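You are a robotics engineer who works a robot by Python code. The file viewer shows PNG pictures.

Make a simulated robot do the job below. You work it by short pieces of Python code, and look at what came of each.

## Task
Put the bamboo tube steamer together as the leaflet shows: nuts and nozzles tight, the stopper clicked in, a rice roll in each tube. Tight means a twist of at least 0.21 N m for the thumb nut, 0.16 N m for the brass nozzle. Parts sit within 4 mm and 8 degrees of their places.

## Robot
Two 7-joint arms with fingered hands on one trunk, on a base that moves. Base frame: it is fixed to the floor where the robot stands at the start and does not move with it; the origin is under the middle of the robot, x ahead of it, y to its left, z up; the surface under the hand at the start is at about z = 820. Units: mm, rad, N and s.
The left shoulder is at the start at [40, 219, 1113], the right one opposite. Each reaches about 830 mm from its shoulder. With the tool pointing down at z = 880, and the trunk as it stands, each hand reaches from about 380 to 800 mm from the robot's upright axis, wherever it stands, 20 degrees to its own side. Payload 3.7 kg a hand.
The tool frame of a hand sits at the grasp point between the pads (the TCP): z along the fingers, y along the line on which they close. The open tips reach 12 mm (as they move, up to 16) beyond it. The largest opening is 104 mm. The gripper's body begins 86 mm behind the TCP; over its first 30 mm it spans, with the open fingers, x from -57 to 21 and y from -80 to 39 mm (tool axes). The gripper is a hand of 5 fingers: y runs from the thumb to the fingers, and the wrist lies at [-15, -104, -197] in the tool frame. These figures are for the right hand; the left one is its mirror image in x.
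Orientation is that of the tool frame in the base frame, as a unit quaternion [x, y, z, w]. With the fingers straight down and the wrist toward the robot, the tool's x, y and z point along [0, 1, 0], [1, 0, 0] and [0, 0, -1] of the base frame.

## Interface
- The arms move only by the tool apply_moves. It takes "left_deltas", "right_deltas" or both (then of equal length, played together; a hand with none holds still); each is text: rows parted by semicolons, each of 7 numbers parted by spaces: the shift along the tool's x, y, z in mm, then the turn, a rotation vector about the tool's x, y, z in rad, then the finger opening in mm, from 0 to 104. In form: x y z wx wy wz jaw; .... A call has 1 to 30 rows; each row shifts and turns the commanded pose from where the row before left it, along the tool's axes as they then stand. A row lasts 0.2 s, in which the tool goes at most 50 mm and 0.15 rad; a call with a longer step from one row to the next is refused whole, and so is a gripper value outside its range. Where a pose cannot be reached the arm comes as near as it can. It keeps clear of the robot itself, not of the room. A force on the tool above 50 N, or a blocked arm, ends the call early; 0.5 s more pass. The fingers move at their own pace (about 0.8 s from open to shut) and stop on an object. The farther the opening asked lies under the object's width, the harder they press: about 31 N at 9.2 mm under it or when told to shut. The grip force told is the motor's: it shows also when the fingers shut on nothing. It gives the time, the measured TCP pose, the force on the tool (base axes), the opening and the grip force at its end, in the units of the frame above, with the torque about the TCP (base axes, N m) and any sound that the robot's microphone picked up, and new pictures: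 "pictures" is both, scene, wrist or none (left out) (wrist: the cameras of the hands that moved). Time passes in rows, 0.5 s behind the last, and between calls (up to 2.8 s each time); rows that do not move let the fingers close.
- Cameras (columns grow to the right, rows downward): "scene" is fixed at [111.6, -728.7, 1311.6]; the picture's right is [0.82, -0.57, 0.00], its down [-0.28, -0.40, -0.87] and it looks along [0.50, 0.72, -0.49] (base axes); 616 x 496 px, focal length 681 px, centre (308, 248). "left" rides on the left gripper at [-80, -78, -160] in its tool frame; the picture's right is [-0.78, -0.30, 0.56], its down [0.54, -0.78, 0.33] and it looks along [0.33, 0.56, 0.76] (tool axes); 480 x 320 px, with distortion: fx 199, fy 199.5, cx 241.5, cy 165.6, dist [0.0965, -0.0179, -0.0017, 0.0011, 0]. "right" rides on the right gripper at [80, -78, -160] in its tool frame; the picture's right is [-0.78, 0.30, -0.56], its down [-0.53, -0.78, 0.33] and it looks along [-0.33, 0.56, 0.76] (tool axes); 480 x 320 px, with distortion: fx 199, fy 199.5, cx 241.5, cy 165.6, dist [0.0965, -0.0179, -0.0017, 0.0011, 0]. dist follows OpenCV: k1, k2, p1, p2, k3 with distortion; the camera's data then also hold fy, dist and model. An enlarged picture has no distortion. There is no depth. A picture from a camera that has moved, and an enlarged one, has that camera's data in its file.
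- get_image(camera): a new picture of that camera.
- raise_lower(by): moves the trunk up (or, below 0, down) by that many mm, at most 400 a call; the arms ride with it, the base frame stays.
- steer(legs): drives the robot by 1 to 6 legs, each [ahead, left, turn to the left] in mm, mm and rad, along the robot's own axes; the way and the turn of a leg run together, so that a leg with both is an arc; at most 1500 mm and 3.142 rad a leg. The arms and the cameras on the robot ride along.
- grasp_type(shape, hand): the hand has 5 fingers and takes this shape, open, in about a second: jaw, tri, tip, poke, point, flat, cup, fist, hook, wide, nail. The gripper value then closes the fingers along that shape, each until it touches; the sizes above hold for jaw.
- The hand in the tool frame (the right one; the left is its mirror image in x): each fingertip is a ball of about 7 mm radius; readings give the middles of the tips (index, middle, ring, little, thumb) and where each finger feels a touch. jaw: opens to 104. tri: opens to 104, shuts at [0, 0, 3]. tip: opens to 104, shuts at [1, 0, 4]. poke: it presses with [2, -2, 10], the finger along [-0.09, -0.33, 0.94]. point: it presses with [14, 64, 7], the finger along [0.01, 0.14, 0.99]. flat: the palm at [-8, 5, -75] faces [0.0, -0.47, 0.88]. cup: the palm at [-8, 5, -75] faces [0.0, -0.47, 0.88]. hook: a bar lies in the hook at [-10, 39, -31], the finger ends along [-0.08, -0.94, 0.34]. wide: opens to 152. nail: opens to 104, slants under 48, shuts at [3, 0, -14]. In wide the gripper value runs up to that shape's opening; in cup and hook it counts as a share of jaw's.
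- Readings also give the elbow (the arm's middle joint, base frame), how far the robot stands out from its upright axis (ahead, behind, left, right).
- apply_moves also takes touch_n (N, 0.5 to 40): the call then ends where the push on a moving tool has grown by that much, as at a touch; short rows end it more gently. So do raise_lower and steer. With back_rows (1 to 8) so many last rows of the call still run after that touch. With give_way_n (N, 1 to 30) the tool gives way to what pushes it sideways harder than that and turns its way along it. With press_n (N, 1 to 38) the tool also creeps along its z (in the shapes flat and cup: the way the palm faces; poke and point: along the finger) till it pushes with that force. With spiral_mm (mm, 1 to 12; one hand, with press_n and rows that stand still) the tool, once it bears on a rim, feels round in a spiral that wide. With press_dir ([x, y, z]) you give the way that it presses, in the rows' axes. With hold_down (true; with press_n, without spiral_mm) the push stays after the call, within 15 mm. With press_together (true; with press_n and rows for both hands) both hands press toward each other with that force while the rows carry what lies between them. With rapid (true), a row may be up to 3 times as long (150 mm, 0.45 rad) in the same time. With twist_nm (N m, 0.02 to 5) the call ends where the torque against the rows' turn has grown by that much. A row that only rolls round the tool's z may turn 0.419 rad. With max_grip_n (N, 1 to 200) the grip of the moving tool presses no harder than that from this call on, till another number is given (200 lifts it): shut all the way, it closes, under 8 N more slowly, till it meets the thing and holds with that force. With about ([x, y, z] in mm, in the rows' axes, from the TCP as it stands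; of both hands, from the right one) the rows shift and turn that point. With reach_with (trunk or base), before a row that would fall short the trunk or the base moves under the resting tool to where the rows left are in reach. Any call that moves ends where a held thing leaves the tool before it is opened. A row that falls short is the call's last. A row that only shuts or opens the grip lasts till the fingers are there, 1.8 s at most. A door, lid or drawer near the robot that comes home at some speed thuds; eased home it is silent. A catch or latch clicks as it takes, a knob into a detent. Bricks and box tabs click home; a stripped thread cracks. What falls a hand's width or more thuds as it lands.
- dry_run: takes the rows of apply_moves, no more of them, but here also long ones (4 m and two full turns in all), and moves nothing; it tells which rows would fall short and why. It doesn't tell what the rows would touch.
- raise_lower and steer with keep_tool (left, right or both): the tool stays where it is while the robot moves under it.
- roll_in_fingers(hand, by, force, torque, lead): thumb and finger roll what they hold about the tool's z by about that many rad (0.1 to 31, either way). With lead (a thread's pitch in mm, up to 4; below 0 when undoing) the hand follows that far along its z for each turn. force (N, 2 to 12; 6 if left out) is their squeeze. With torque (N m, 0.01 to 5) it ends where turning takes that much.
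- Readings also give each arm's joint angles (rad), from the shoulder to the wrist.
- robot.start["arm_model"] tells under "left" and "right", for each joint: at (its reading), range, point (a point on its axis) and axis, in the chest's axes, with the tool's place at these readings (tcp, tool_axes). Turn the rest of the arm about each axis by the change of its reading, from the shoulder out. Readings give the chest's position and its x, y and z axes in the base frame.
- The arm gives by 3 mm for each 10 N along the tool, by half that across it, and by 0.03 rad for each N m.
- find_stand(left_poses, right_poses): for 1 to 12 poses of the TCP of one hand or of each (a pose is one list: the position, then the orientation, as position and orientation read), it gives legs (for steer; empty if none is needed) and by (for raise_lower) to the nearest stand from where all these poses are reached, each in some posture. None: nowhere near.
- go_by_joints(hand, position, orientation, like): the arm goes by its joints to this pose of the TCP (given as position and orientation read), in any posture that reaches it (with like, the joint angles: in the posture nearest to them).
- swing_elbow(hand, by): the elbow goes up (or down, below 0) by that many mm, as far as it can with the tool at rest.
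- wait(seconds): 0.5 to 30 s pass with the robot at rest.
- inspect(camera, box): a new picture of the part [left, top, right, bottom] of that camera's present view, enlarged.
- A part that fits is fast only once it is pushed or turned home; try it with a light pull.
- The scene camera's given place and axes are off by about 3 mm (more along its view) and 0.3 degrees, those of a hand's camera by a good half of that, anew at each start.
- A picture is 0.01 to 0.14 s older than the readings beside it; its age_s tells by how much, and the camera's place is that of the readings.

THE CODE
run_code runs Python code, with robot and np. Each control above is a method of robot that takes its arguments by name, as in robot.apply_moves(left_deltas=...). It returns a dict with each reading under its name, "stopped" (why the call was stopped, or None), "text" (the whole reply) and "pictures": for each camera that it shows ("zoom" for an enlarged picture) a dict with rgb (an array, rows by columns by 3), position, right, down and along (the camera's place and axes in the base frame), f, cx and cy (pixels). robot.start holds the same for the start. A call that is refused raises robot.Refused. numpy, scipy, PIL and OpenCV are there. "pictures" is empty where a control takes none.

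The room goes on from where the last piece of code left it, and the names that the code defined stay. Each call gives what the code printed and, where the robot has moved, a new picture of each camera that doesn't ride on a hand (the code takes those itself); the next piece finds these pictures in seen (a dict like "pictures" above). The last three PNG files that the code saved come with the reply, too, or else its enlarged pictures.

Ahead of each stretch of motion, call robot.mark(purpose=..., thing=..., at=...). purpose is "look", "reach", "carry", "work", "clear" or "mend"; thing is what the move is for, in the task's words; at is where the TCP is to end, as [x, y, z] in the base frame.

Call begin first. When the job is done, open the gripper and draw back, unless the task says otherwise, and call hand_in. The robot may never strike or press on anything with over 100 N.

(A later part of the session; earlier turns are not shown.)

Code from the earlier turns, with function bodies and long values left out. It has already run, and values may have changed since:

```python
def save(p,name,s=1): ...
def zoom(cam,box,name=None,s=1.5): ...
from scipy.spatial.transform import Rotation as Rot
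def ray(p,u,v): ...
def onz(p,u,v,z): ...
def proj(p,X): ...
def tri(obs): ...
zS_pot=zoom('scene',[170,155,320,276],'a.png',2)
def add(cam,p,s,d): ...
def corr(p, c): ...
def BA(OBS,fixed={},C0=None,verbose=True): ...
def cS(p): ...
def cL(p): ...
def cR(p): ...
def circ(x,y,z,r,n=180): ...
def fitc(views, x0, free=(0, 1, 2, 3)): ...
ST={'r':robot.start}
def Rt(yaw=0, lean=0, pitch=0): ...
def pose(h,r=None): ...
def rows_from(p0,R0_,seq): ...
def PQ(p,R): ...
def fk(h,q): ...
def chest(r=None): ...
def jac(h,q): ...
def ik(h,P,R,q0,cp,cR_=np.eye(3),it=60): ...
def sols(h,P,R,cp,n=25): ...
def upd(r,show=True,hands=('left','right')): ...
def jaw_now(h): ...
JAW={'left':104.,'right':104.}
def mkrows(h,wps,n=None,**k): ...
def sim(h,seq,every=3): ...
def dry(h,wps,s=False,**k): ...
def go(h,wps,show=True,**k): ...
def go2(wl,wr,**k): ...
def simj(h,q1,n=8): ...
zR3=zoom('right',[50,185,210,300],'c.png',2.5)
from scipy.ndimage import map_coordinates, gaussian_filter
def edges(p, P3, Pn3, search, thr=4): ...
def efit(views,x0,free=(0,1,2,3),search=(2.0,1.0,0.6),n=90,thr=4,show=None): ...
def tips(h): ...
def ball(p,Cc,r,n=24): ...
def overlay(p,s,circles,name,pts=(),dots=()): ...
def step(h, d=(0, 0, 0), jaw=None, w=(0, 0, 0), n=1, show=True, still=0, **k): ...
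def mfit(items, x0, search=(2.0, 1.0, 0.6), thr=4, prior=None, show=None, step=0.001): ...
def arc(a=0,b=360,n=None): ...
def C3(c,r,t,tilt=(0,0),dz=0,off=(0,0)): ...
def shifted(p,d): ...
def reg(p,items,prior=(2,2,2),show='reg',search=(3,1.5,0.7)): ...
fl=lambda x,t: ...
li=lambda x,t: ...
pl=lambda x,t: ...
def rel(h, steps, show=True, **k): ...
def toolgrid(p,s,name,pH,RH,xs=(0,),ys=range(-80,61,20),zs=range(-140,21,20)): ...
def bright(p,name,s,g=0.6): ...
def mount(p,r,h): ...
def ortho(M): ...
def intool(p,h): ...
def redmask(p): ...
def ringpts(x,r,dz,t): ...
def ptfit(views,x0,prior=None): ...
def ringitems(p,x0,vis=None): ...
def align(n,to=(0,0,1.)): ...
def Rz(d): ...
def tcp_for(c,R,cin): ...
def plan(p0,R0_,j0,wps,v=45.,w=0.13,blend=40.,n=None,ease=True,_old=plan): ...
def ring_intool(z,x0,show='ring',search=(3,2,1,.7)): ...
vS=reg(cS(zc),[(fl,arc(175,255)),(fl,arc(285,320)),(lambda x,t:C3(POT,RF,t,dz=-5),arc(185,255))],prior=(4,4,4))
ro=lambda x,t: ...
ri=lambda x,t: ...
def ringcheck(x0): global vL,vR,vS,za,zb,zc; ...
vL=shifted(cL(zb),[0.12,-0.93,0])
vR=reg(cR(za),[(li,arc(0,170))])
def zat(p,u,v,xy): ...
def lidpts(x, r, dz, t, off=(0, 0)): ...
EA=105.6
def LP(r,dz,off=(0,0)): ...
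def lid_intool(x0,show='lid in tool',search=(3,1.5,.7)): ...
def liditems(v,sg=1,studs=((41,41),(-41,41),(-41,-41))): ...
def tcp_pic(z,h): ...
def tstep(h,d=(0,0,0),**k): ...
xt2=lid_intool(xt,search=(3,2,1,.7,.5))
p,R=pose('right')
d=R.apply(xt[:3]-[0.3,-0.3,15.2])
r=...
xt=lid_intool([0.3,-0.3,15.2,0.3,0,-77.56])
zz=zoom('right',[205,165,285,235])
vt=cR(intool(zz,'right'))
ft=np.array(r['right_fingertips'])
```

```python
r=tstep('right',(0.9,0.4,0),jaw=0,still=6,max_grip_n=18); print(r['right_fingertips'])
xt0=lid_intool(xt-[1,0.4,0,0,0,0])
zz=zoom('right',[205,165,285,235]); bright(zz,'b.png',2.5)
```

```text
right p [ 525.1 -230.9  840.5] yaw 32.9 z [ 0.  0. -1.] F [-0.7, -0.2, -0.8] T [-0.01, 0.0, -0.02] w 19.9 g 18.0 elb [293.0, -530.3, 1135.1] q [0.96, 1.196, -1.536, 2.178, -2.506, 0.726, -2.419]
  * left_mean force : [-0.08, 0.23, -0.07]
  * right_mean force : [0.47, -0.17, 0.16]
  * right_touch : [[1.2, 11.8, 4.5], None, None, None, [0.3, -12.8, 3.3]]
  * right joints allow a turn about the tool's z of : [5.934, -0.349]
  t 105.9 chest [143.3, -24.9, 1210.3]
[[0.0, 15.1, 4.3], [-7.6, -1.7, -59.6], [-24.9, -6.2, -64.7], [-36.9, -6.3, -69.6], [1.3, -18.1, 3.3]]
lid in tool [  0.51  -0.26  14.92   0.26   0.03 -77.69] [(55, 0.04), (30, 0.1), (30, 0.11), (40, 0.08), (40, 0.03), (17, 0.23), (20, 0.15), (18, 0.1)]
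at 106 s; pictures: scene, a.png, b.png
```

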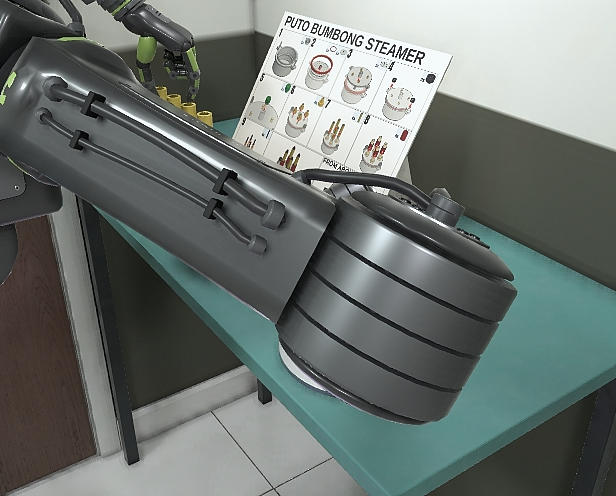

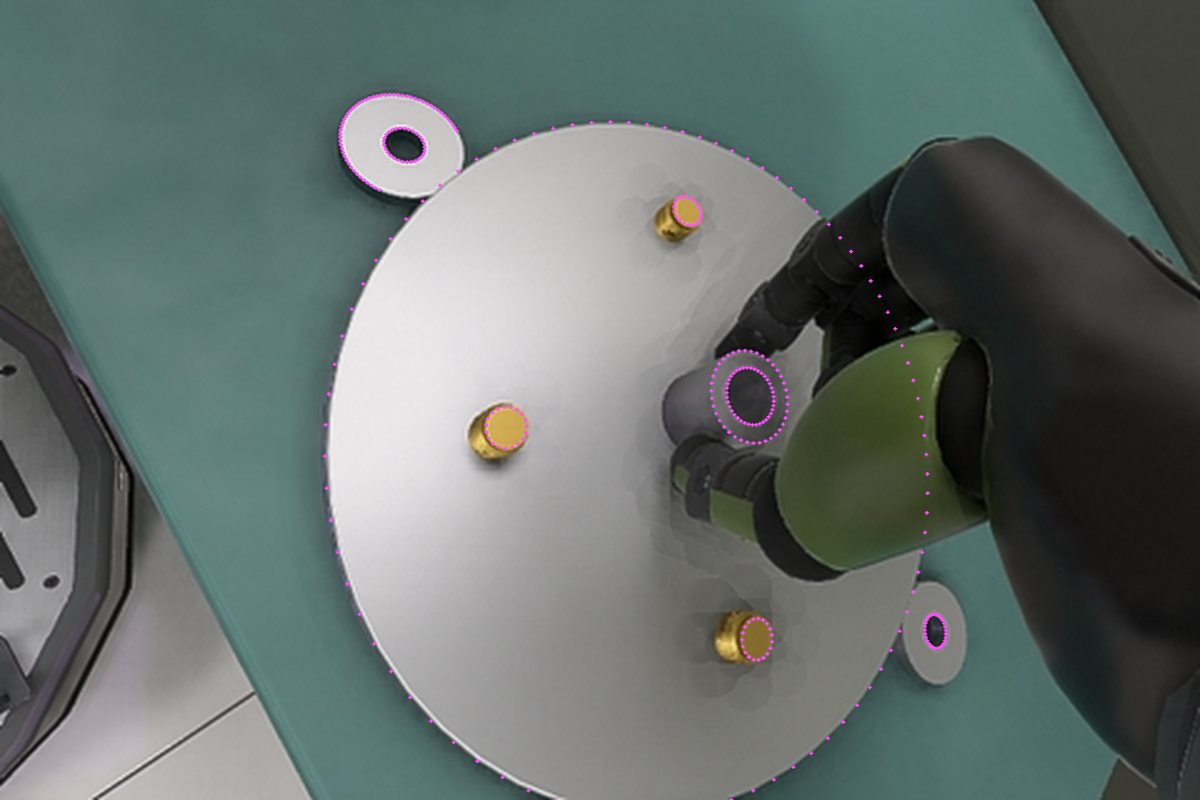

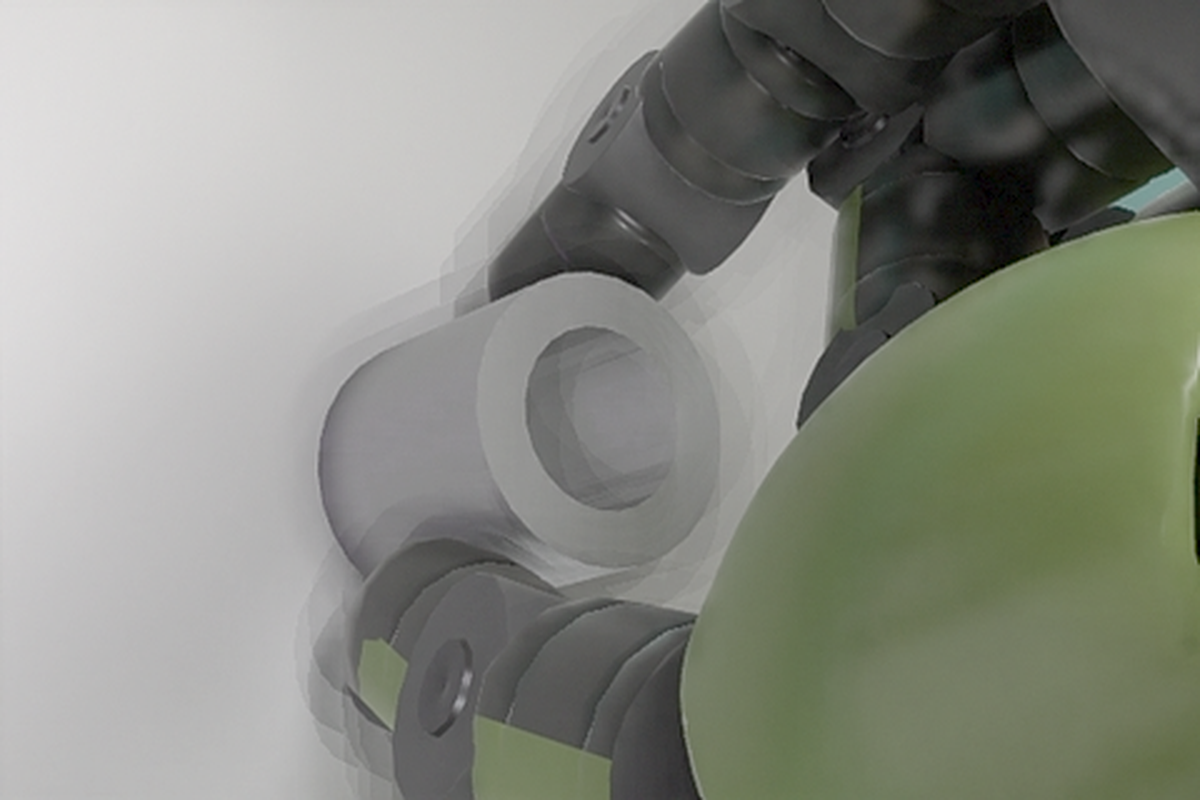

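```python
robot.mark(purpose='carry',thing='lid',at=[536.3,50.1,923])
r=rel('right',[((0,0,2),),((0,0,3),),((0,0,2),),((0,0,0),),((0,0,0),),((0,0,0),),((0,0,0),)]); print(r['right_fingertips'])
xt=lid_intool(xt0,search=(4,3,2,1,.7,.5))
zz=zoom('right',[205,165,285,235]); bright(zz,'b.png',2.5)
```

```text
right p [ 524.1 -229.3  847.1] yaw 33.0 z [ 0.  0. -1.] F [-0.9, -0.8, -5.6] T [-0.02, -0.02, -0.02] w 17.9 g 18.2 elb [292.3, -531.0, 1138.8] q [0.97, 1.203, -1.532, 2.19, -2.489, 0.735, -2.426]
  * left_mean force : [-0.08, -0.2, 0.28]
  * right_mean force : [0.08, -0.01, -5.0]
  * right_touch : [[1.5, 9.8, 4.0], None, None, None, [-0.2, -13.0, 3.0]]
  * right joints allow a turn about the tool's z of : [5.934, -0.349]
  t 107.5 chest [143.8, -25.0, 1210.2]
[[2.2, 14.2, 3.8], [-7.6, -1.7, -59.6], [-25.6, -4.6, -65.7], [-37.0, -5.5, -71.1], [0.2, -18.2, 2.7]]
lid in tool [  0.68  -0.43  15.82   0.48  -0.05 -79.1 ] [(7, 0.11), (7, 0.21), (19, 0.37), (37, 0.06), (40, 0.04), (2, 0.02), (6, 0.67), (9, 0.27)]
at 108 s; pictures: scene, a.png, b.png
```

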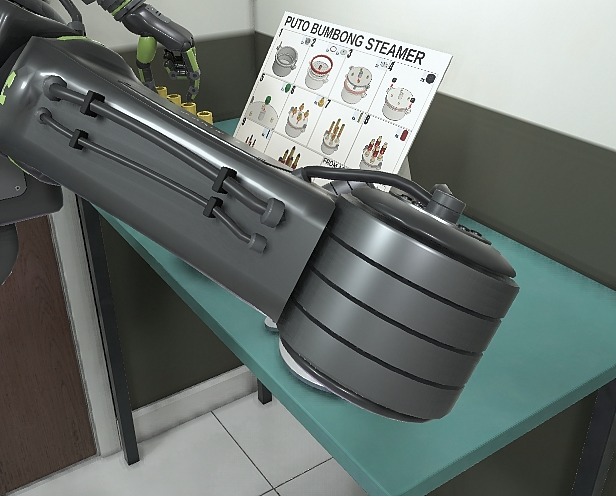

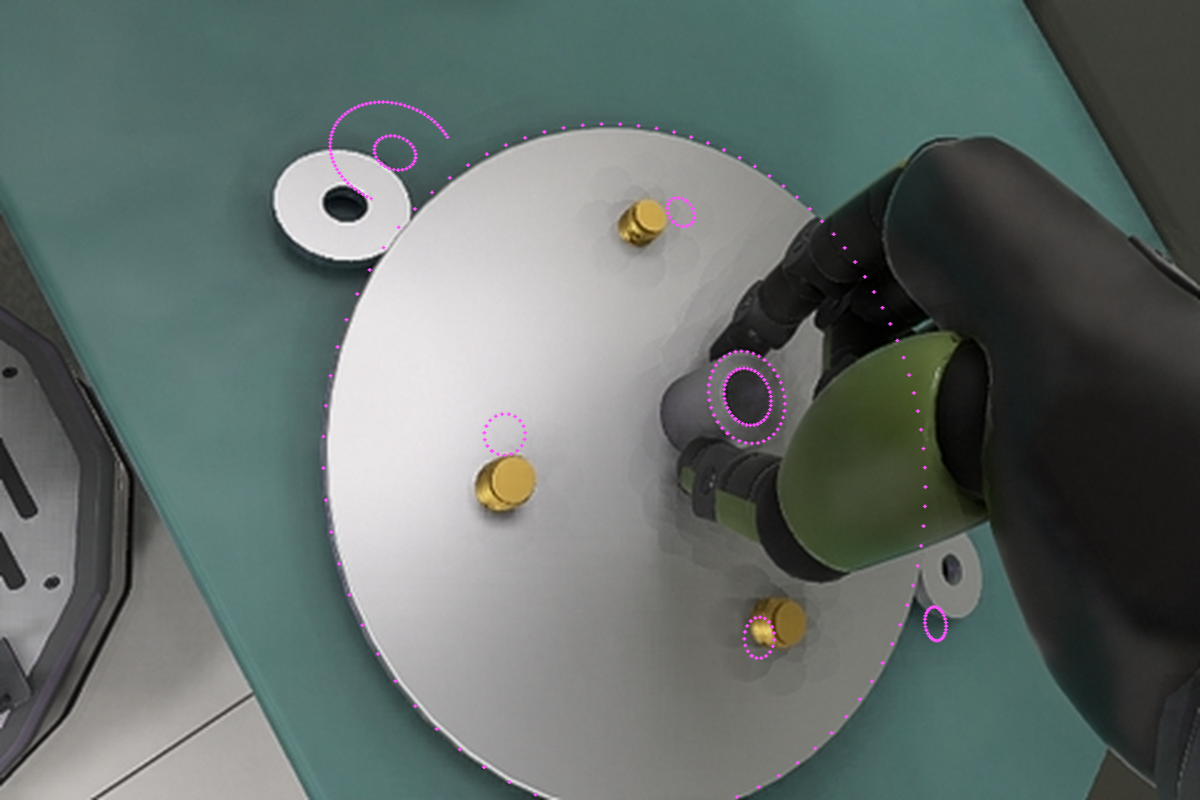

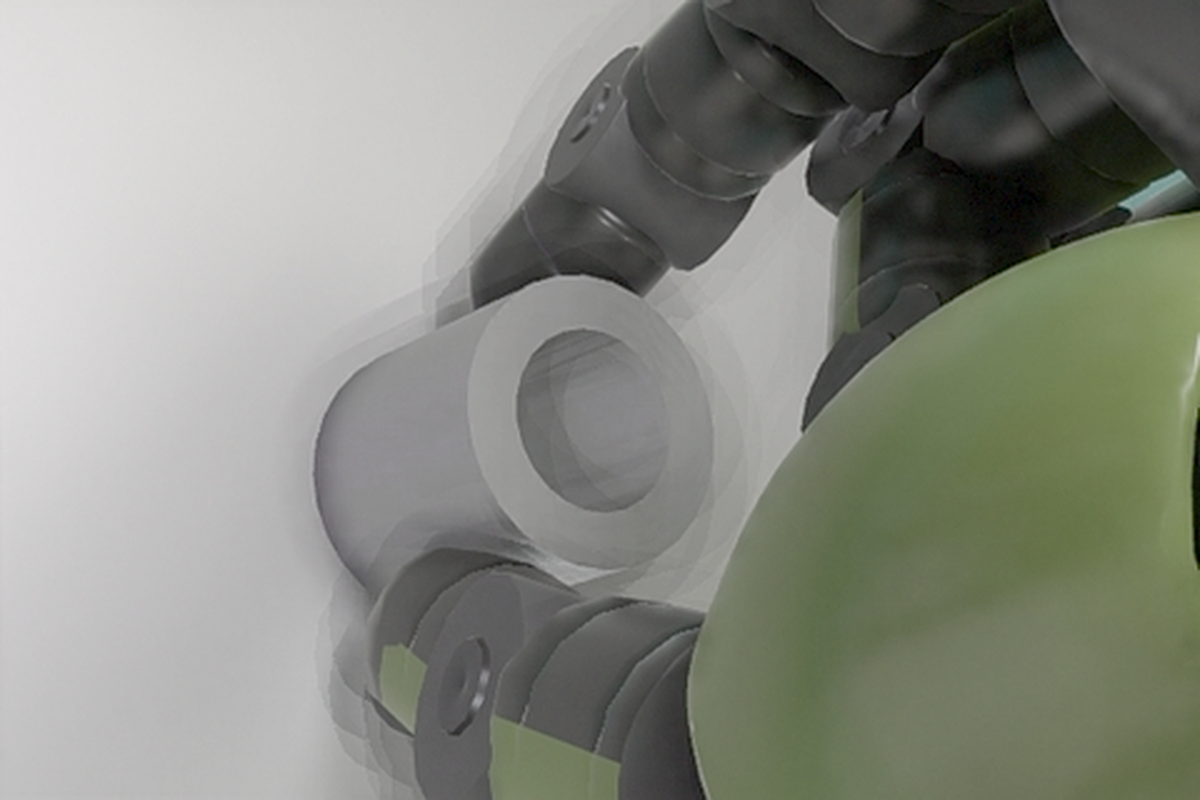

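```python
xt=lid_intool([0.7,-0.4,15.8,0.4,0,-90.5],search=(4,3,2,1,.7,.5))
r=upd(robot.wait(seconds=1.0),hands=('right',)); print(r['right_fingertips'])
xt2=lid_intool(xt,search=(4,3,2,1,.7,.5))
zz=zoom('right',[205,165,285,235]); bright(zz,'b.png',2.5)
```

```text
lid in tool [  0.34  -0.59  15.74   0.77  -0.9  -88.94] [(55, 0.03), (30, 0.12), (30, 0.11), (37, 0.07), (40, 0.04), (15, 0.18), (20, 0.17), (18, 0.23)]
right p [ 524.1 -229.3  847.1] yaw 33.0 z [ 0.  0. -1.] F [0.0, 0.1, -5.5] T [0.02, 0.01, 0.03] w 17.8 g 17.9 elb [292.3, -531.0, 1138.8] q [0.97, 1.203, -1.532, 2.19, -2.491, 0.735, -2.426]
  * left_mean force : [0.2, -0.17, 0.0]
  * right_mean force : [0.14, 0.25, -4.51]
  * right_touch : [[3.0, 10.9, 4.1], None, None, None, [0.2, -13.1, 2.7]]
  t 108.5 chest [143.8, -25.0, 1210.2]
[[2.2, 14.2, 3.8], [-7.6, -1.7, -59.6], [-25.6, -4.6, -65.7], [-37.0, -5.5, -71.1], [0.8, -18.1, 3.0]]
lid in tool [ -0.65   1.42  17.95  -0.88  -2.82 -87.47] [(22, 0.07), (5, 0.26), (15, 0.1), (38, 0.15), (40, 0.09), (7, 0.26), (11, 0.48), (10, 0.37)]
at 109 s; pictures: scene, a.png, b.png
```

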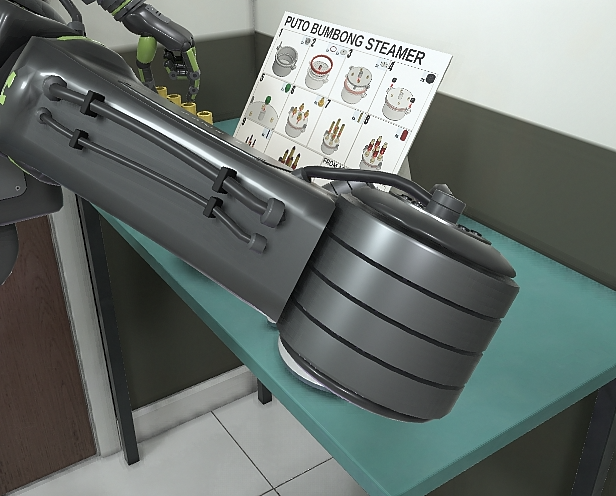

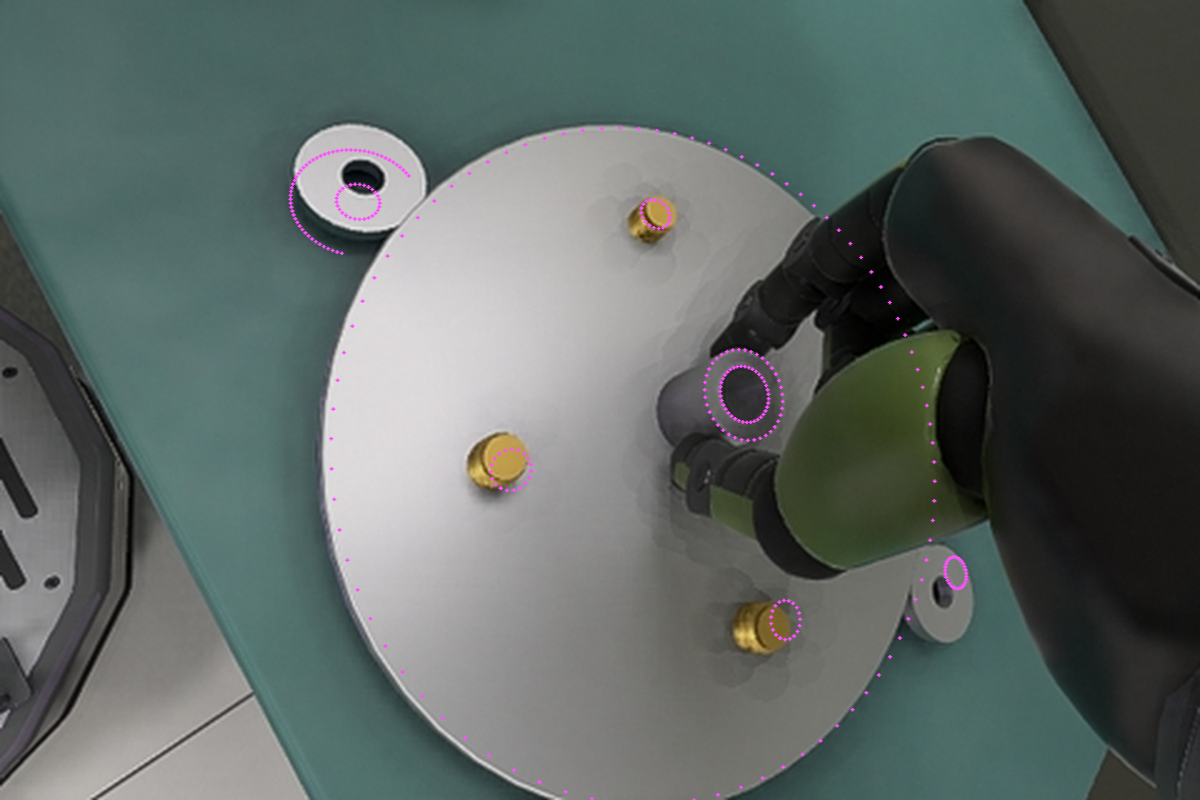

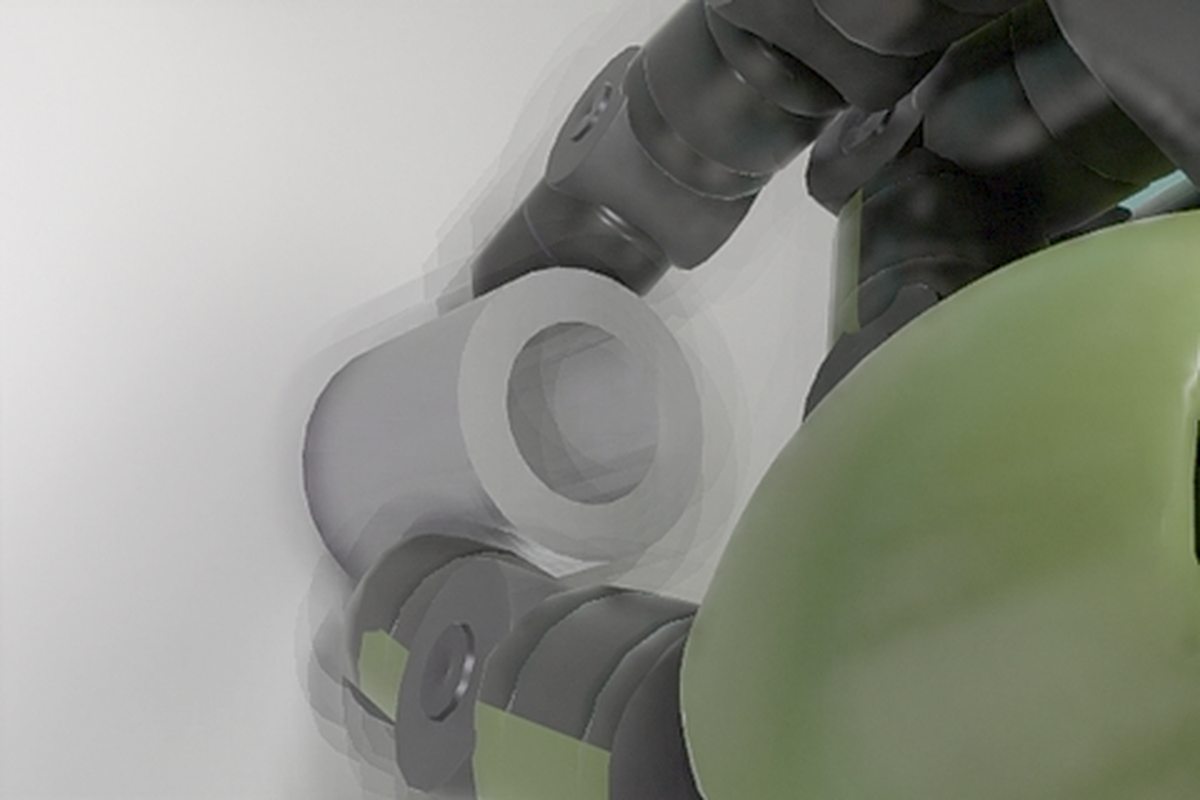

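```python
def lidit(vt): return [(vt,LP(14.43,0,(0,EA)),arc(-20,200)),(vt,LP(4.8,0,(0,EA)),arc(0,360,30)),(vt,LP(11.9,-26.1),arc(0,360,40)),(vt,LP(7.37,-26.1),arc(0,360,40))]+[(vt,LP(4.6,-11.2,o),arc(0,360,20)) for o in ((41,41),(-41,41),(41,-41))]
def score(items,x):
    s=0
    for p,f,t in items:
        if '_g' not in p:
            g=gaussian_filter(p['rgb'].astype(float),(1.5,1.5,0)); p['_g']=np.sqrt((np.gradient(g,axis=0)**2+np.gradient(g,axis=1)**2).sum(2))
        q=proj(p,f(x,t)); s+=np.minimum(map_coordinates(p['_g'],[q[:,1]-.5,q[:,0]-.5],order=1),15).sum()
    return s
def lid_track(x0,show='lid'):
    z=zoom('right',[70,90,330,320]); vt=cR(intool(z,'right')); it=lidit(vt)
    x=np.array(x0,float)
    x[:3]=mfit(it[2:4],x,search=(3,1.5,.7),prior=[5,5,1,.01,.01,.01])[:3]
    ys=np.arange(-25,25,0.5)+x[5]; x[5]=ys[np.argmax([score(it,np.r_[x[:5],y]) for y in ys])]
    x=mfit(it,x,search=(3,2,1,.7,.5),show=show,prior=[5,5,5,3,3,3])
    overlay(vt,2.5,[],'a.png',dots=[f(x,t) for _,f,t in it]+[LP(92.6,0)(x,arc())]); return x
xt=lid_track(xt)
for k in range(3):
    r=robot.wait(seconds=0.6); ST['r']=r; xt=lid_track(xt,'t=%.1f'%r['time_s'])
print(r['right_fingertips'],r['right_touch'],r['right_mean force'])
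```

```text
lid [  1.45  -0.35  16.27   1.01  -0.26 -84.58] [(55, 0.05), (30, 0.12), (37, 0.06), (40, 0.04), (17, 0.23), (20, 0.13), (15, 0.19)]
t=109.1 [  1.49  -0.4   16.19   1.04  -0.19 -84.57] [(55, 0.05), (30, 0.13), (37, 0.06), (40, 0.03), (17, 0.23), (20, 0.12), (15, 0.22)]
t=109.7 [  2.7   -0.38  16.38   1.63  -0.29 -75.31] [(55, 0.03), (30, 0.11), (38, 0.07), (40, 0.04), (18, 0.19), (20, 0.14), (19, 0.17)]
t=110.3 [  2.1   -0.11  16.72   1.91  -0.6  -77.18] [(55, 0.03), (30, 0.13), (38, 0.08), (40, 0.04), (17, 0.2), (20, 0.18), (17, 0.18)]
[[-1.0, 14.8, 4.2], [-7.6, -1.7, -59.6], [-25.6, -4.6, -65.7], [-37.0, -5.5, -71.1], [2.6, -17.1, 3.0]] [[1.3, 11.9, 4.2], None, None, None, [2.0, -11.9, 2.5]] [0.18, 0.22, -5.24]
at 110 s; pictures: scene, a.png
```

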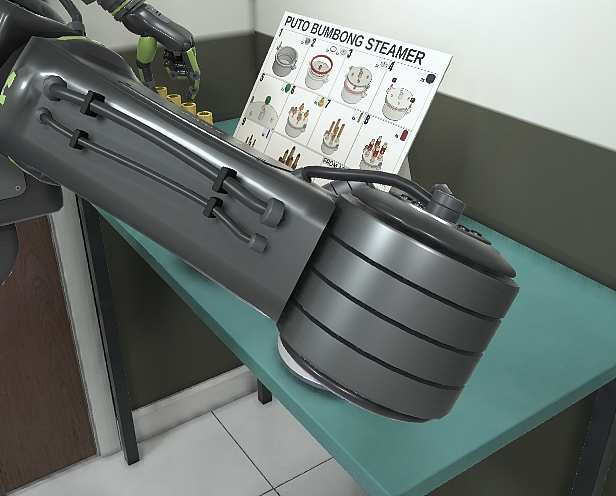

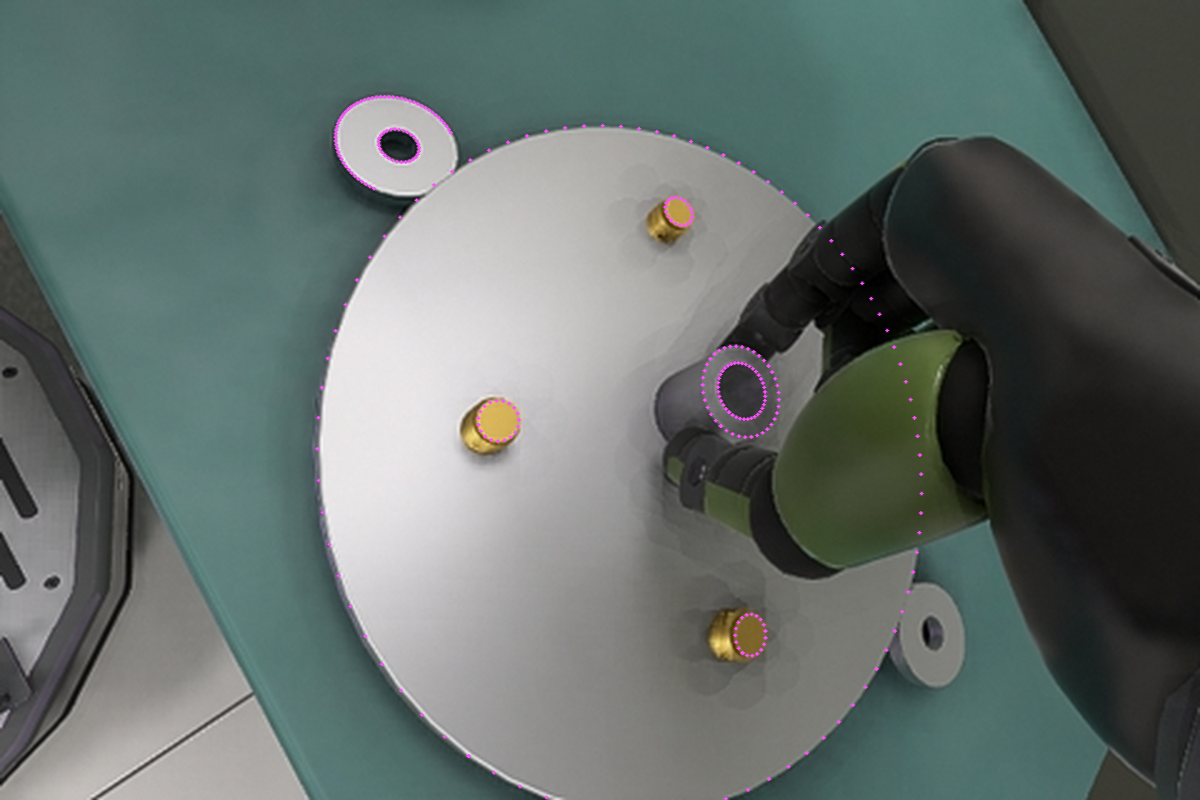

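```python
sS=shifted(cS(zS_pot),[-0.28,-0.65,0.57])
A1=tri([(vL,414/2.5,587/2.5),(vR,457/2.5,91/2.5),(sS,319/2,31/2)]); B1=tri([(vS,943/2,405/2),(vR,951/2.5,718/2.5),(sS,934/2,436/2)])
print(A1,B1)
ta=efit([sS,vL],[*A1[0],3.0],search=(1,.5,.4),show='A top',n=40); tb_=efit([sS,vS],[*B1[0],3.0],free=(0,1,3),search=(1,.5,.4),show='B top',n=40)
for z in (927.5,928,928.5):
    a=onz(sS,319/2,31/2,z); b=onz(sS,934/2,436/2,z); print(z,a,b,(a+b)/2,np.linalg.norm(a-b),np.degrees(np.arctan2(-(a-b)[0],(a-b)[1])))
print('bases',onz(sS,329/2,195/2,895),onz(sS,938/2,624/2,895))
v3=reg(cR(zR3),[(fl,arc(100,260)),(fl,arc(280,440))]); print(onz(v3,178/2.5,178/2.5,928),onz(v3,943/2.5,516/2.5,928))
p,R=pose('right'); Rl=Rt(11)
wr=[([p[0],p[1]+10,950],Rt(28),None,45),([536,40,962],Rl,None,25),([536.3,48.3,955],Rl,None)]
dry('right',wr,s=True,v=32)
```

```text
(array([536.42, 156.13, 927.75]), array([0.27, 0.21, 0.26])) (array([536.16, -55.27, 928.11]), array([0.52, 0.94, 0.42]))
A top [536.45 155.66 928.5    2.99] n [37, 40] med 0.04 in 0.99
B top [537.06 -54.67 928.11   2.98] n [39, 35] med 0.03 in 1.00
927.5 [536.93 156.58 927.5 ] [537.47 -53.65 927.5 ] [537.2   51.46 927.5 ] 210.23238506712124 0.1483027282994985
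928 [536.37 155.42 928.  ] [536.92 -54.53 928.  ] [536.65  50.44 928.  ] 209.9589528980982 0.14830272829951252
928.5 [535.82 154.27 928.5 ] [536.36 -55.41 928.5 ] [536.09  49.43 928.5 ] 209.6855207290749 0.14830272829952676
bases [536.13 155.83 895.  ] [536.41 -55.54 895.  ]
reg [-0.49 -0.46 -1.68] [(40, 0.06), (40, 0.06)]
[536.53 156.   928.  ] [536.1  -55.61 928.  ]
14 rows: every row is in reach
   0 [ 524. -228.  859.] e0.0 elb [ 293. -536. 1138.] [ 0.99  1.2  -1.52  2.22 -2.47  0.78 -2.41]
   3 [ 525. -211.  938.] e0.0 elb [ 307. -534. 1157.] [ 1.15  1.19 -1.42  2.36 -2.31  1.03 -2.32]
   6 [ 528. -126.  954.] e0.0 elb [ 395. -469. 1130.] [ 1.2   0.84 -1.41  2.36 -2.41  1.38 -2.  ]
   9 [532. -38. 958.] e0.0 elb [ 458. -371. 1112.] [ 1.22  0.47 -1.43  2.22 -2.48  1.62 -1.78]
   12 [536.  40. 959.] e0.0 elb [ 481. -281. 1107.] [ 1.23  0.17 -1.46  2.01 -2.51  1.74 -1.67]
   13 [536.  48. 955.] e0.1 elb [ 481. -273. 1105.] [ 1.22  0.14 -1.47  1.98 -2.52  1.73 -1.66]
at 110 s; pictures: scene
```

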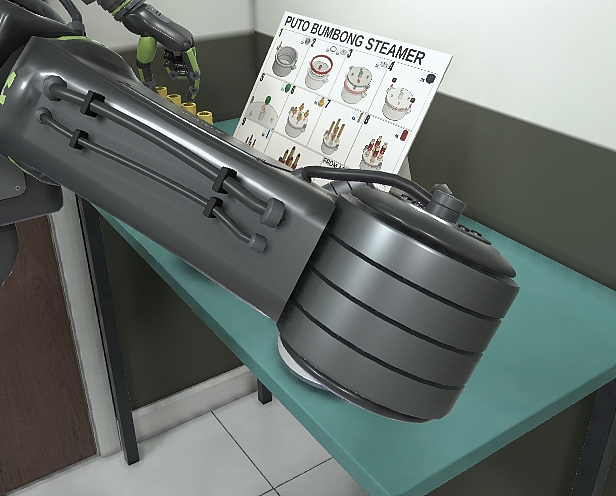

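```python
p,R=pose('right'); Rl=Rt(11)
wr=[([p[0],p[1]+5,968],Rt(27),None,45),([538.3,50,975],Rl,None,18),([538.3,50,960.5],Rl,None)]
robot.mark(purpose='carry',thing='lid',at=[538.3,50,926])
r=go('right',wr,v=32); print(r['right_fingertips'])
if not r['stopped']:
    xt=lid_track(xt)
    zb=zoom('left',[270,0,480,160],'b.png',2.5); zc=zoom('scene',[165,130,325,259],'c.png',2)
```

```text
right p [538.3  48.6 961. ] yaw 11.0 z [ 0.  0. -1.] F [0.2, -0.7, -4.3] T [-0.01, 0.01, -0.01] w 18.6 g 17.6 elb [487.5, -274.2, 1138.8] q [1.326, 0.161, -1.541, 1.993, -2.447, 1.672, -1.581]
  * right_touch : [[0.8, 11.1, 3.2], None, None, None, [-0.6, -11.3, 1.5]]
  * right joints allow a turn about the tool's z of : [5.236, -1.047]
  t 114.4 chest [144.0, -22.0, 1213.3]
[[-1.0, 14.8, 4.2], [-7.6, -1.7, -59.6], [-25.6, -4.6, -65.7], [-37.0, -5.5, -71.1], [0.8, -17.0, 0.7]]
lid [  0.49  -0.54  16.58   3.23  -1.98 -85.27] [(55, 0.04), (30, 0.1), (39, 0.08), (38, 0.06), (17, 0.25), (20, 0.17), (18, 0.17)]
at 114 s; pictures: scene, a.png, b.png, c.png
```

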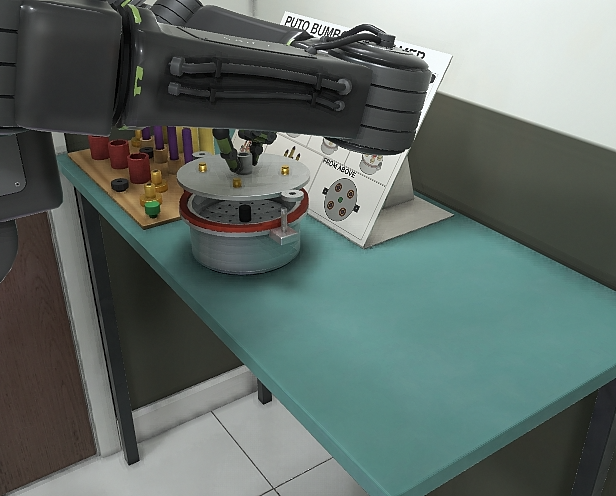

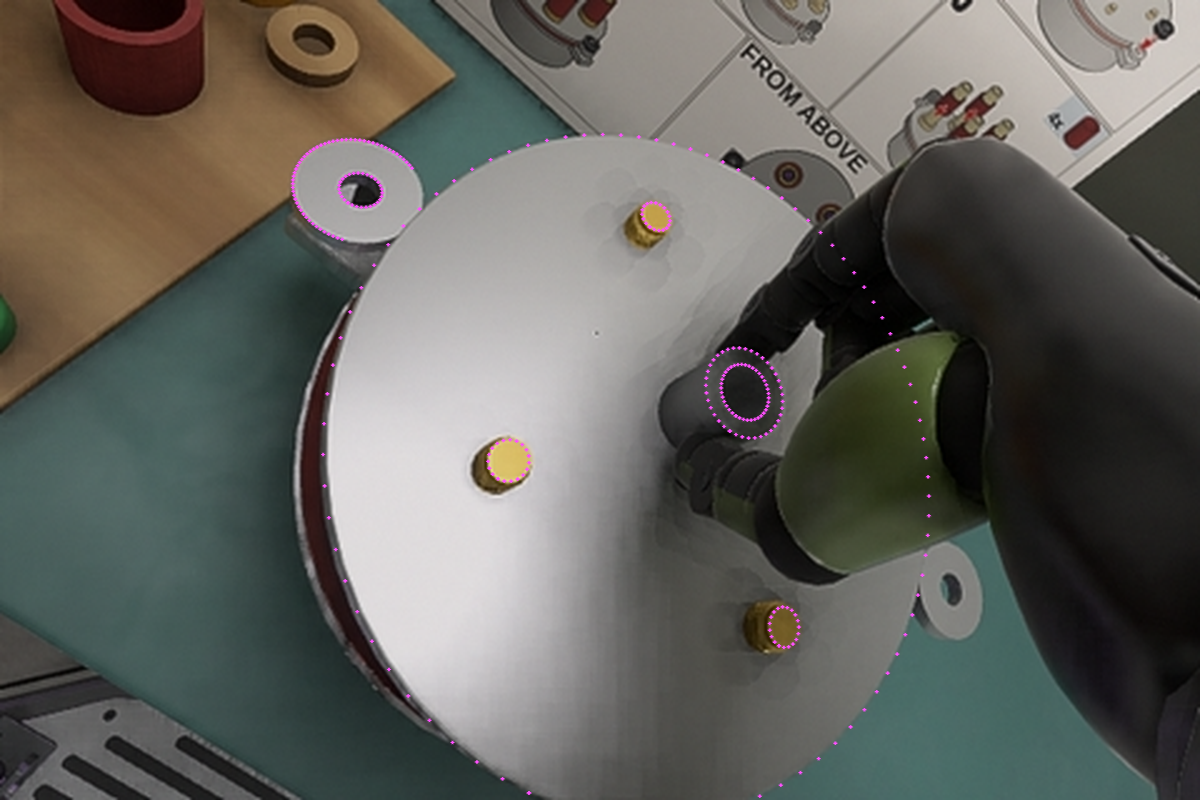

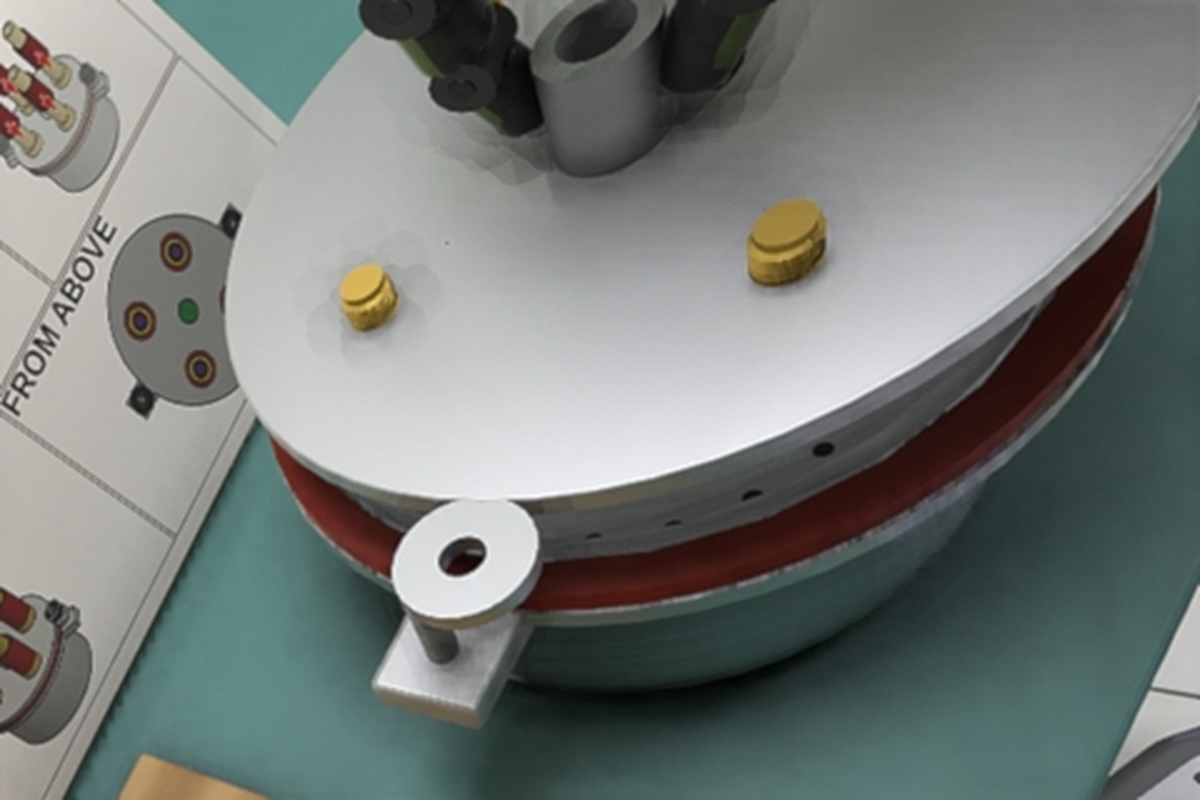

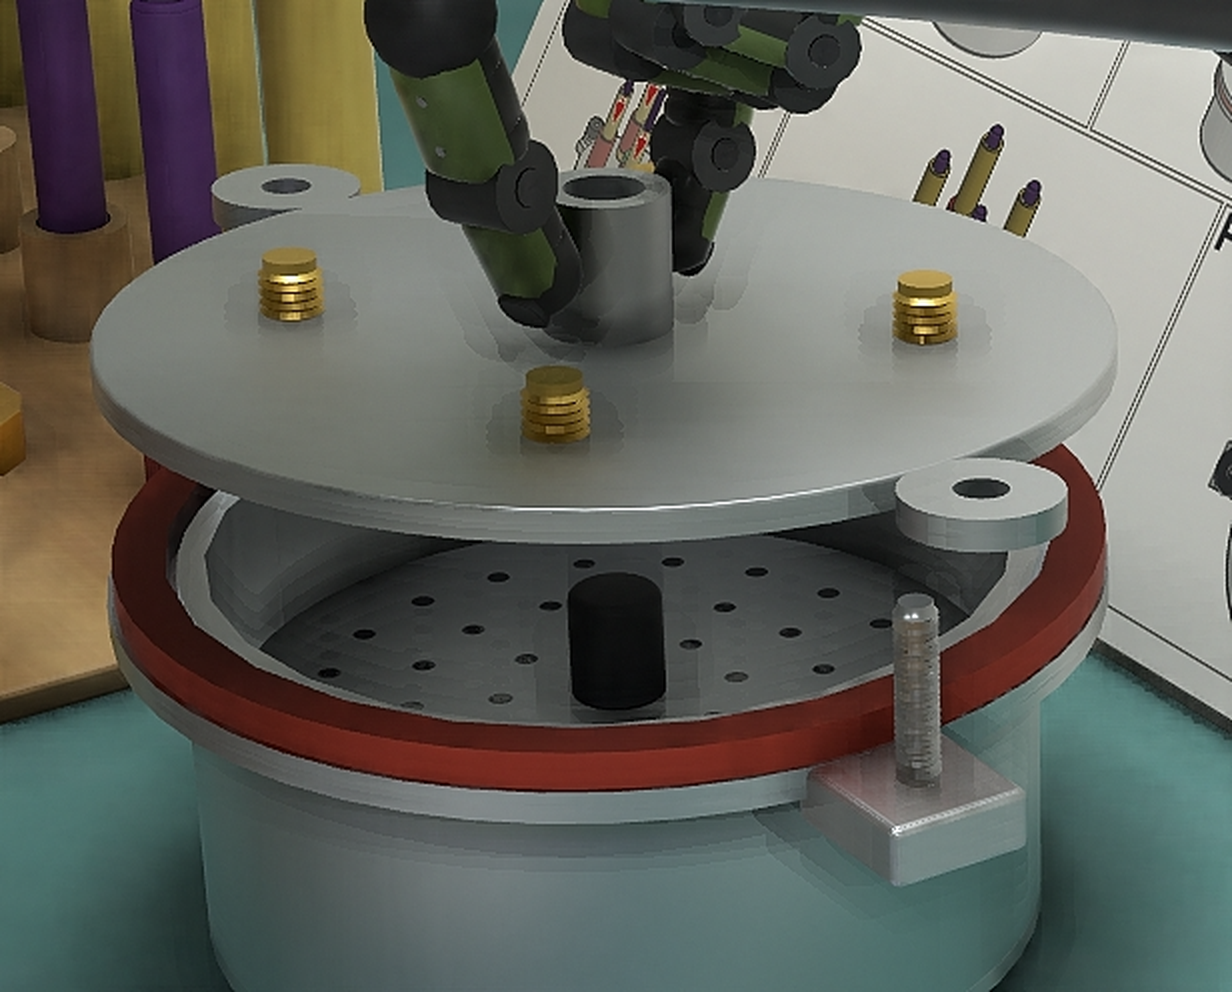

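```python
SS=[-0.28,-0.65,0.57]; SL=[0.12,-0.93,0.0]
def world_guess(xt):
    p,R=pose('right'); Rb=R*Rot.from_rotvec(np.radians([xt[3],xt[4],0]))*Rz(xt[5])
    n=-Rb.apply([0,0,1]); e=Rb.apply([0,1,0]); w=np.degrees(align([0,0,1],n).as_rotvec())
    return np.r_[R.apply(xt[:3])+p+[-1.5,-1.9,0],w[0],w[1],np.degrees(np.arctan2(-e[0],e[1]))]
def lid_world(xt,zb,zc):
    vS=shifted(cS(zc),SS); vL=shifted(cL(zb),SL)
    it=[(vS,LP(14.43,0,(0,-EA)),arc(160,380)),(vS,LP(4.8,0,(0,-EA)),arc(0,360,30)),(vS,LP(14.43,0,(0,EA)),arc(-20,200)),(vS,LP(4.8,0,(0,EA)),arc(0,360,30)),(vL,LP(14.43,0,(0,EA)),arc(-20,200)),(vL,LP(4.8,0,(0,EA)),arc(0,360,30))]+[(vS,LP(4.6,11.2,o),arc(0,360,20)) for o in ((41,-41),(-41,41),(-41,-41))]+[(vL,LP(4.6,11.2,o),arc(0,360,20)) for o in ((41,41),(-41,41))]
    x0=world_guess(xt); print('guess',x0)
    x=mfit(it,x0,search=(3,2,1,.7,.5),show='world',prior=[5,5,5,3,3,3])
    overlay(vS,2,[],'c.png',dots=[f(x,t) for p,f,t in it if p is vS]); overlay(vL,2.5,[],'b.png',dots=[f(x,t) for p,f,t in it if p is vL])
    a=lidpts(x,0,-6.4,np.zeros(1),(0,EA))[0]; b=lidpts(x,0,-6.4,np.zeros(1),(0,-EA))[0]
    print('hole A - stud A',a-[536.3,155.9,928],' hole B - stud B',b-[536.3,-55.5,928]); return x
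xw=lid_world(xt,zb,zc)
```

```text
guess [536.17  47.08 944.42  -2.56   2.79   6.36]
world [536.88  47.8  942.73  -2.43   2.6    6.59] [(55, 0.03), (30, 0.02), (55, 0.03), (30, 0.04), (55, 0.08), (30, 0.07), (19, 0.11), (20, 0.11), (19, 0.13), (20, 0.24), (15, 0.32)]
hole A - stud A [-11.91  -3.55   4.45]  hole B - stud B [12.5  -1.79 12.24]
at 114 s; pictures: c.png, b.png
```

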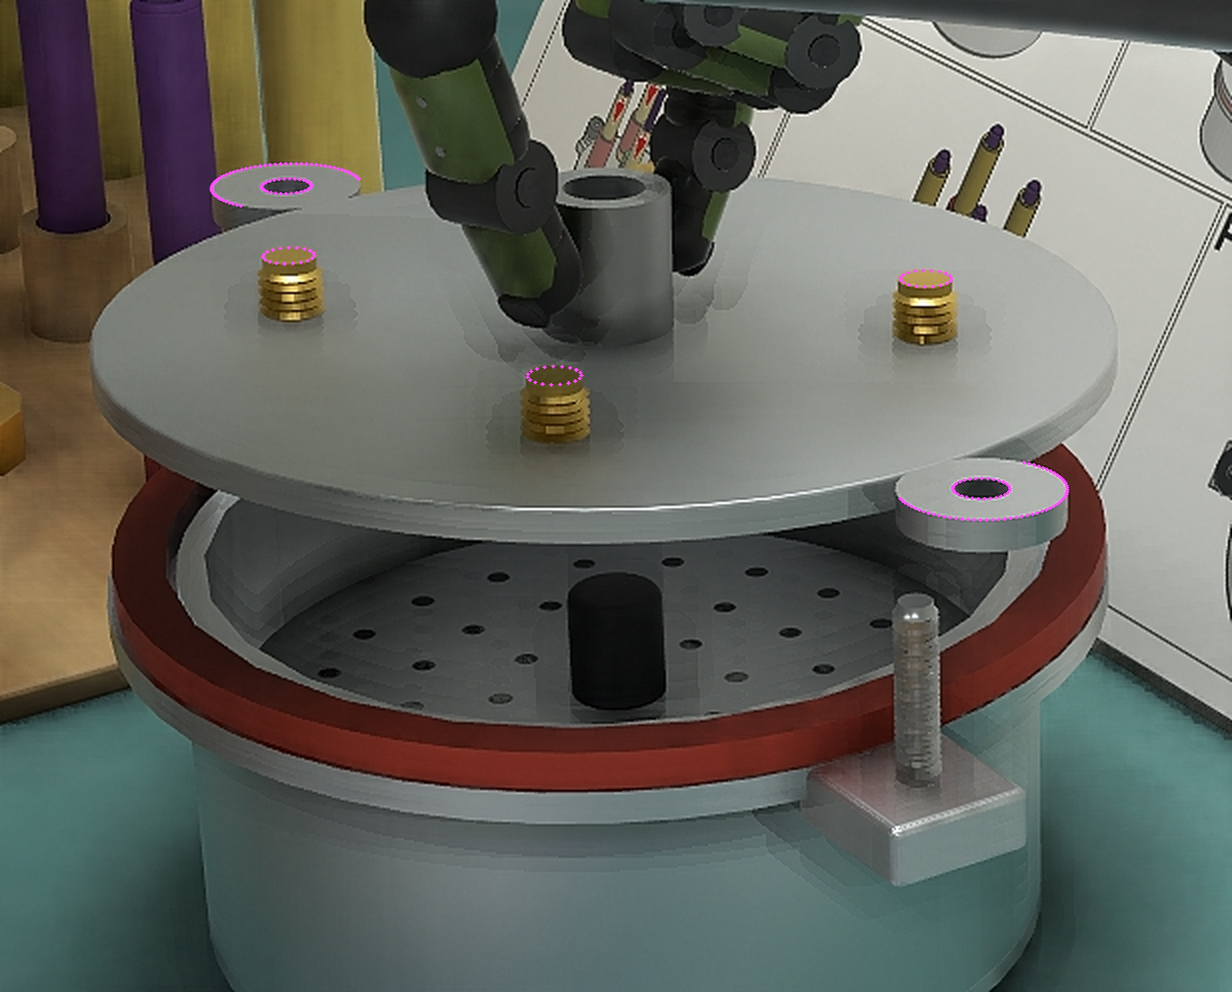

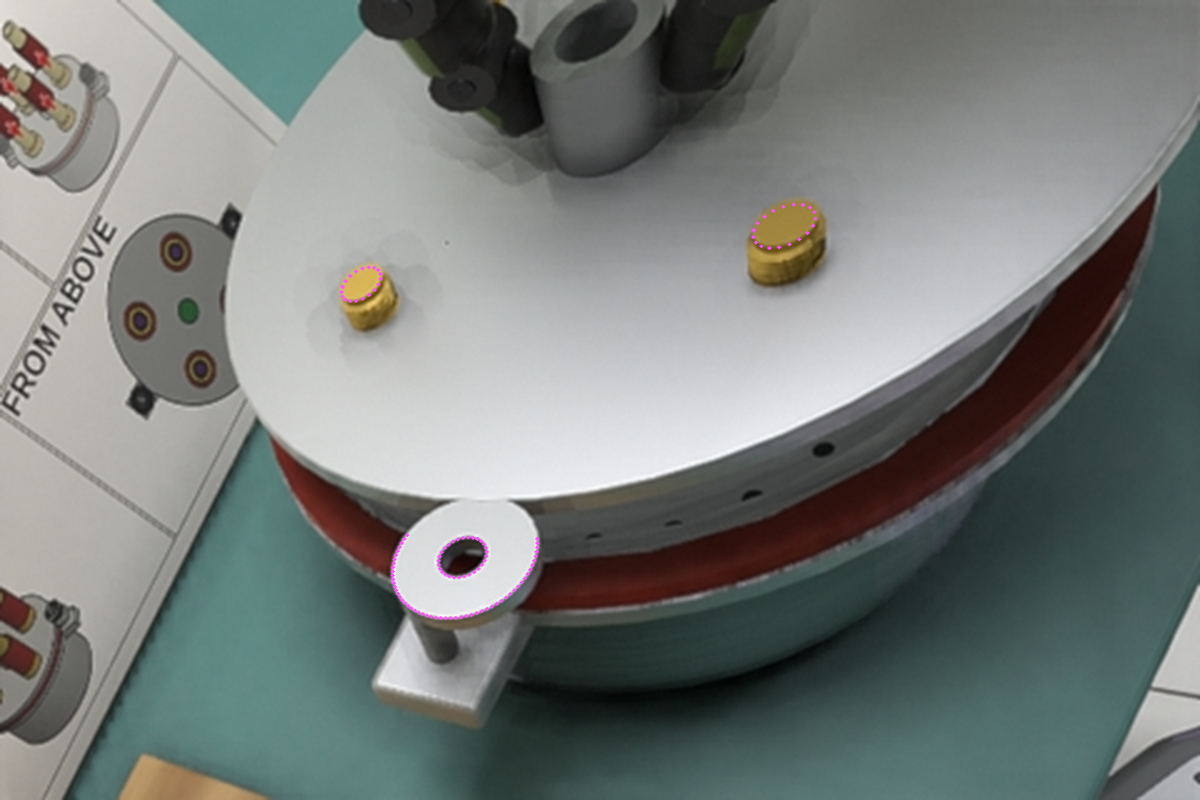

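```python
def lid_correct(xw,ztop,n=4,still=2,yawgain=1.0,**k):
    p,R=pose('right')
    Rb=Rot.from_rotvec(np.radians([xw[3],xw[4],0]))*Rz(xw[5]); dR=Rz(xw[5]*(1-yawgain))*Rb.inv()
    arm=R.apply(-xt[:3])  # from lid centre to TCP
    d=np.array([536.3,50.2,ztop])-xw[:3]+dR.apply(arm)-arm
    wts=np.array([1,2,2,1.]) if n==4 else np.ones(n); wts/=wts.sum()
    return rel('right',[(d*w,dR.as_rotvec()*w) for w in wts]+[((0,0,0),)]*still,**k)
def lid_look():
    global xt,xw,zb,zc
    xt=lid_track(xt); zb=zoom('left',[270,0,480,160]); zc=zoom('scene',[165,130,325,259]); xw=lid_world(xt,zb,zc)
r=lid_correct(xw,937.5); print(r['right_fingertips']); lid_look()
```

```text
right p [536.3  51.9 955.6] yaw 4.3 z [ 0.05  0.03 -1.  ] F [0.3, 0.7, -5.0] T [0.0, 0.04, 0.0] w 18.6 g 17.9 elb [487.1, -265.3, 1145.5] q [1.353, 0.129, -1.607, 2.002, -2.484, 1.714, -1.398]
  * left_mean force : [0.29, -0.17, -0.25]
  * right_mean force : [0.0, 0.2, -5.51]
  * right_touch : [[1.4, 10.4, 3.3], None, None, None, [-0.1, -12.2, 1.1]]
  * right joints allow a turn about the tool's z of : [4.712, -1.222]
  t 115.6 chest [144.2, -22.2, 1213.0]
[[-1.0, 14.8, 4.2], [-7.6, -1.7, -59.6], [-25.6, -4.6, -65.7], [-37.0, -5.5, -71.1], [0.8, -17.0, 0.7]]
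lid [  0.34  -0.62  16.73   3.38  -2.61 -85.45] [(55, 0.04), (30, 0.06), (40, 0.07), (40, 0.06), (17, 0.18), (20, 0.15), (18, 0.16)]
guess [534.94  50.84 938.88  -0.97   0.49  -0.26]
world [536.29  50.23 937.74  -0.96   0.33  -0.08] [(55, 0.03), (30, 0.02), (51, 0.03), (30, 0.03), (55, 0.07), (30, 0.12), (20, 0.12), (19, 0.12), (18, 0.2), (20, 0.21), (15, 0.33)]
hole A - stud A [ 0.1  -0.19  1.57]  hole B - stud B [-0.19  0.04  5.11]
at 116 s; pictures: scene, a.png, c.png, b.png
```

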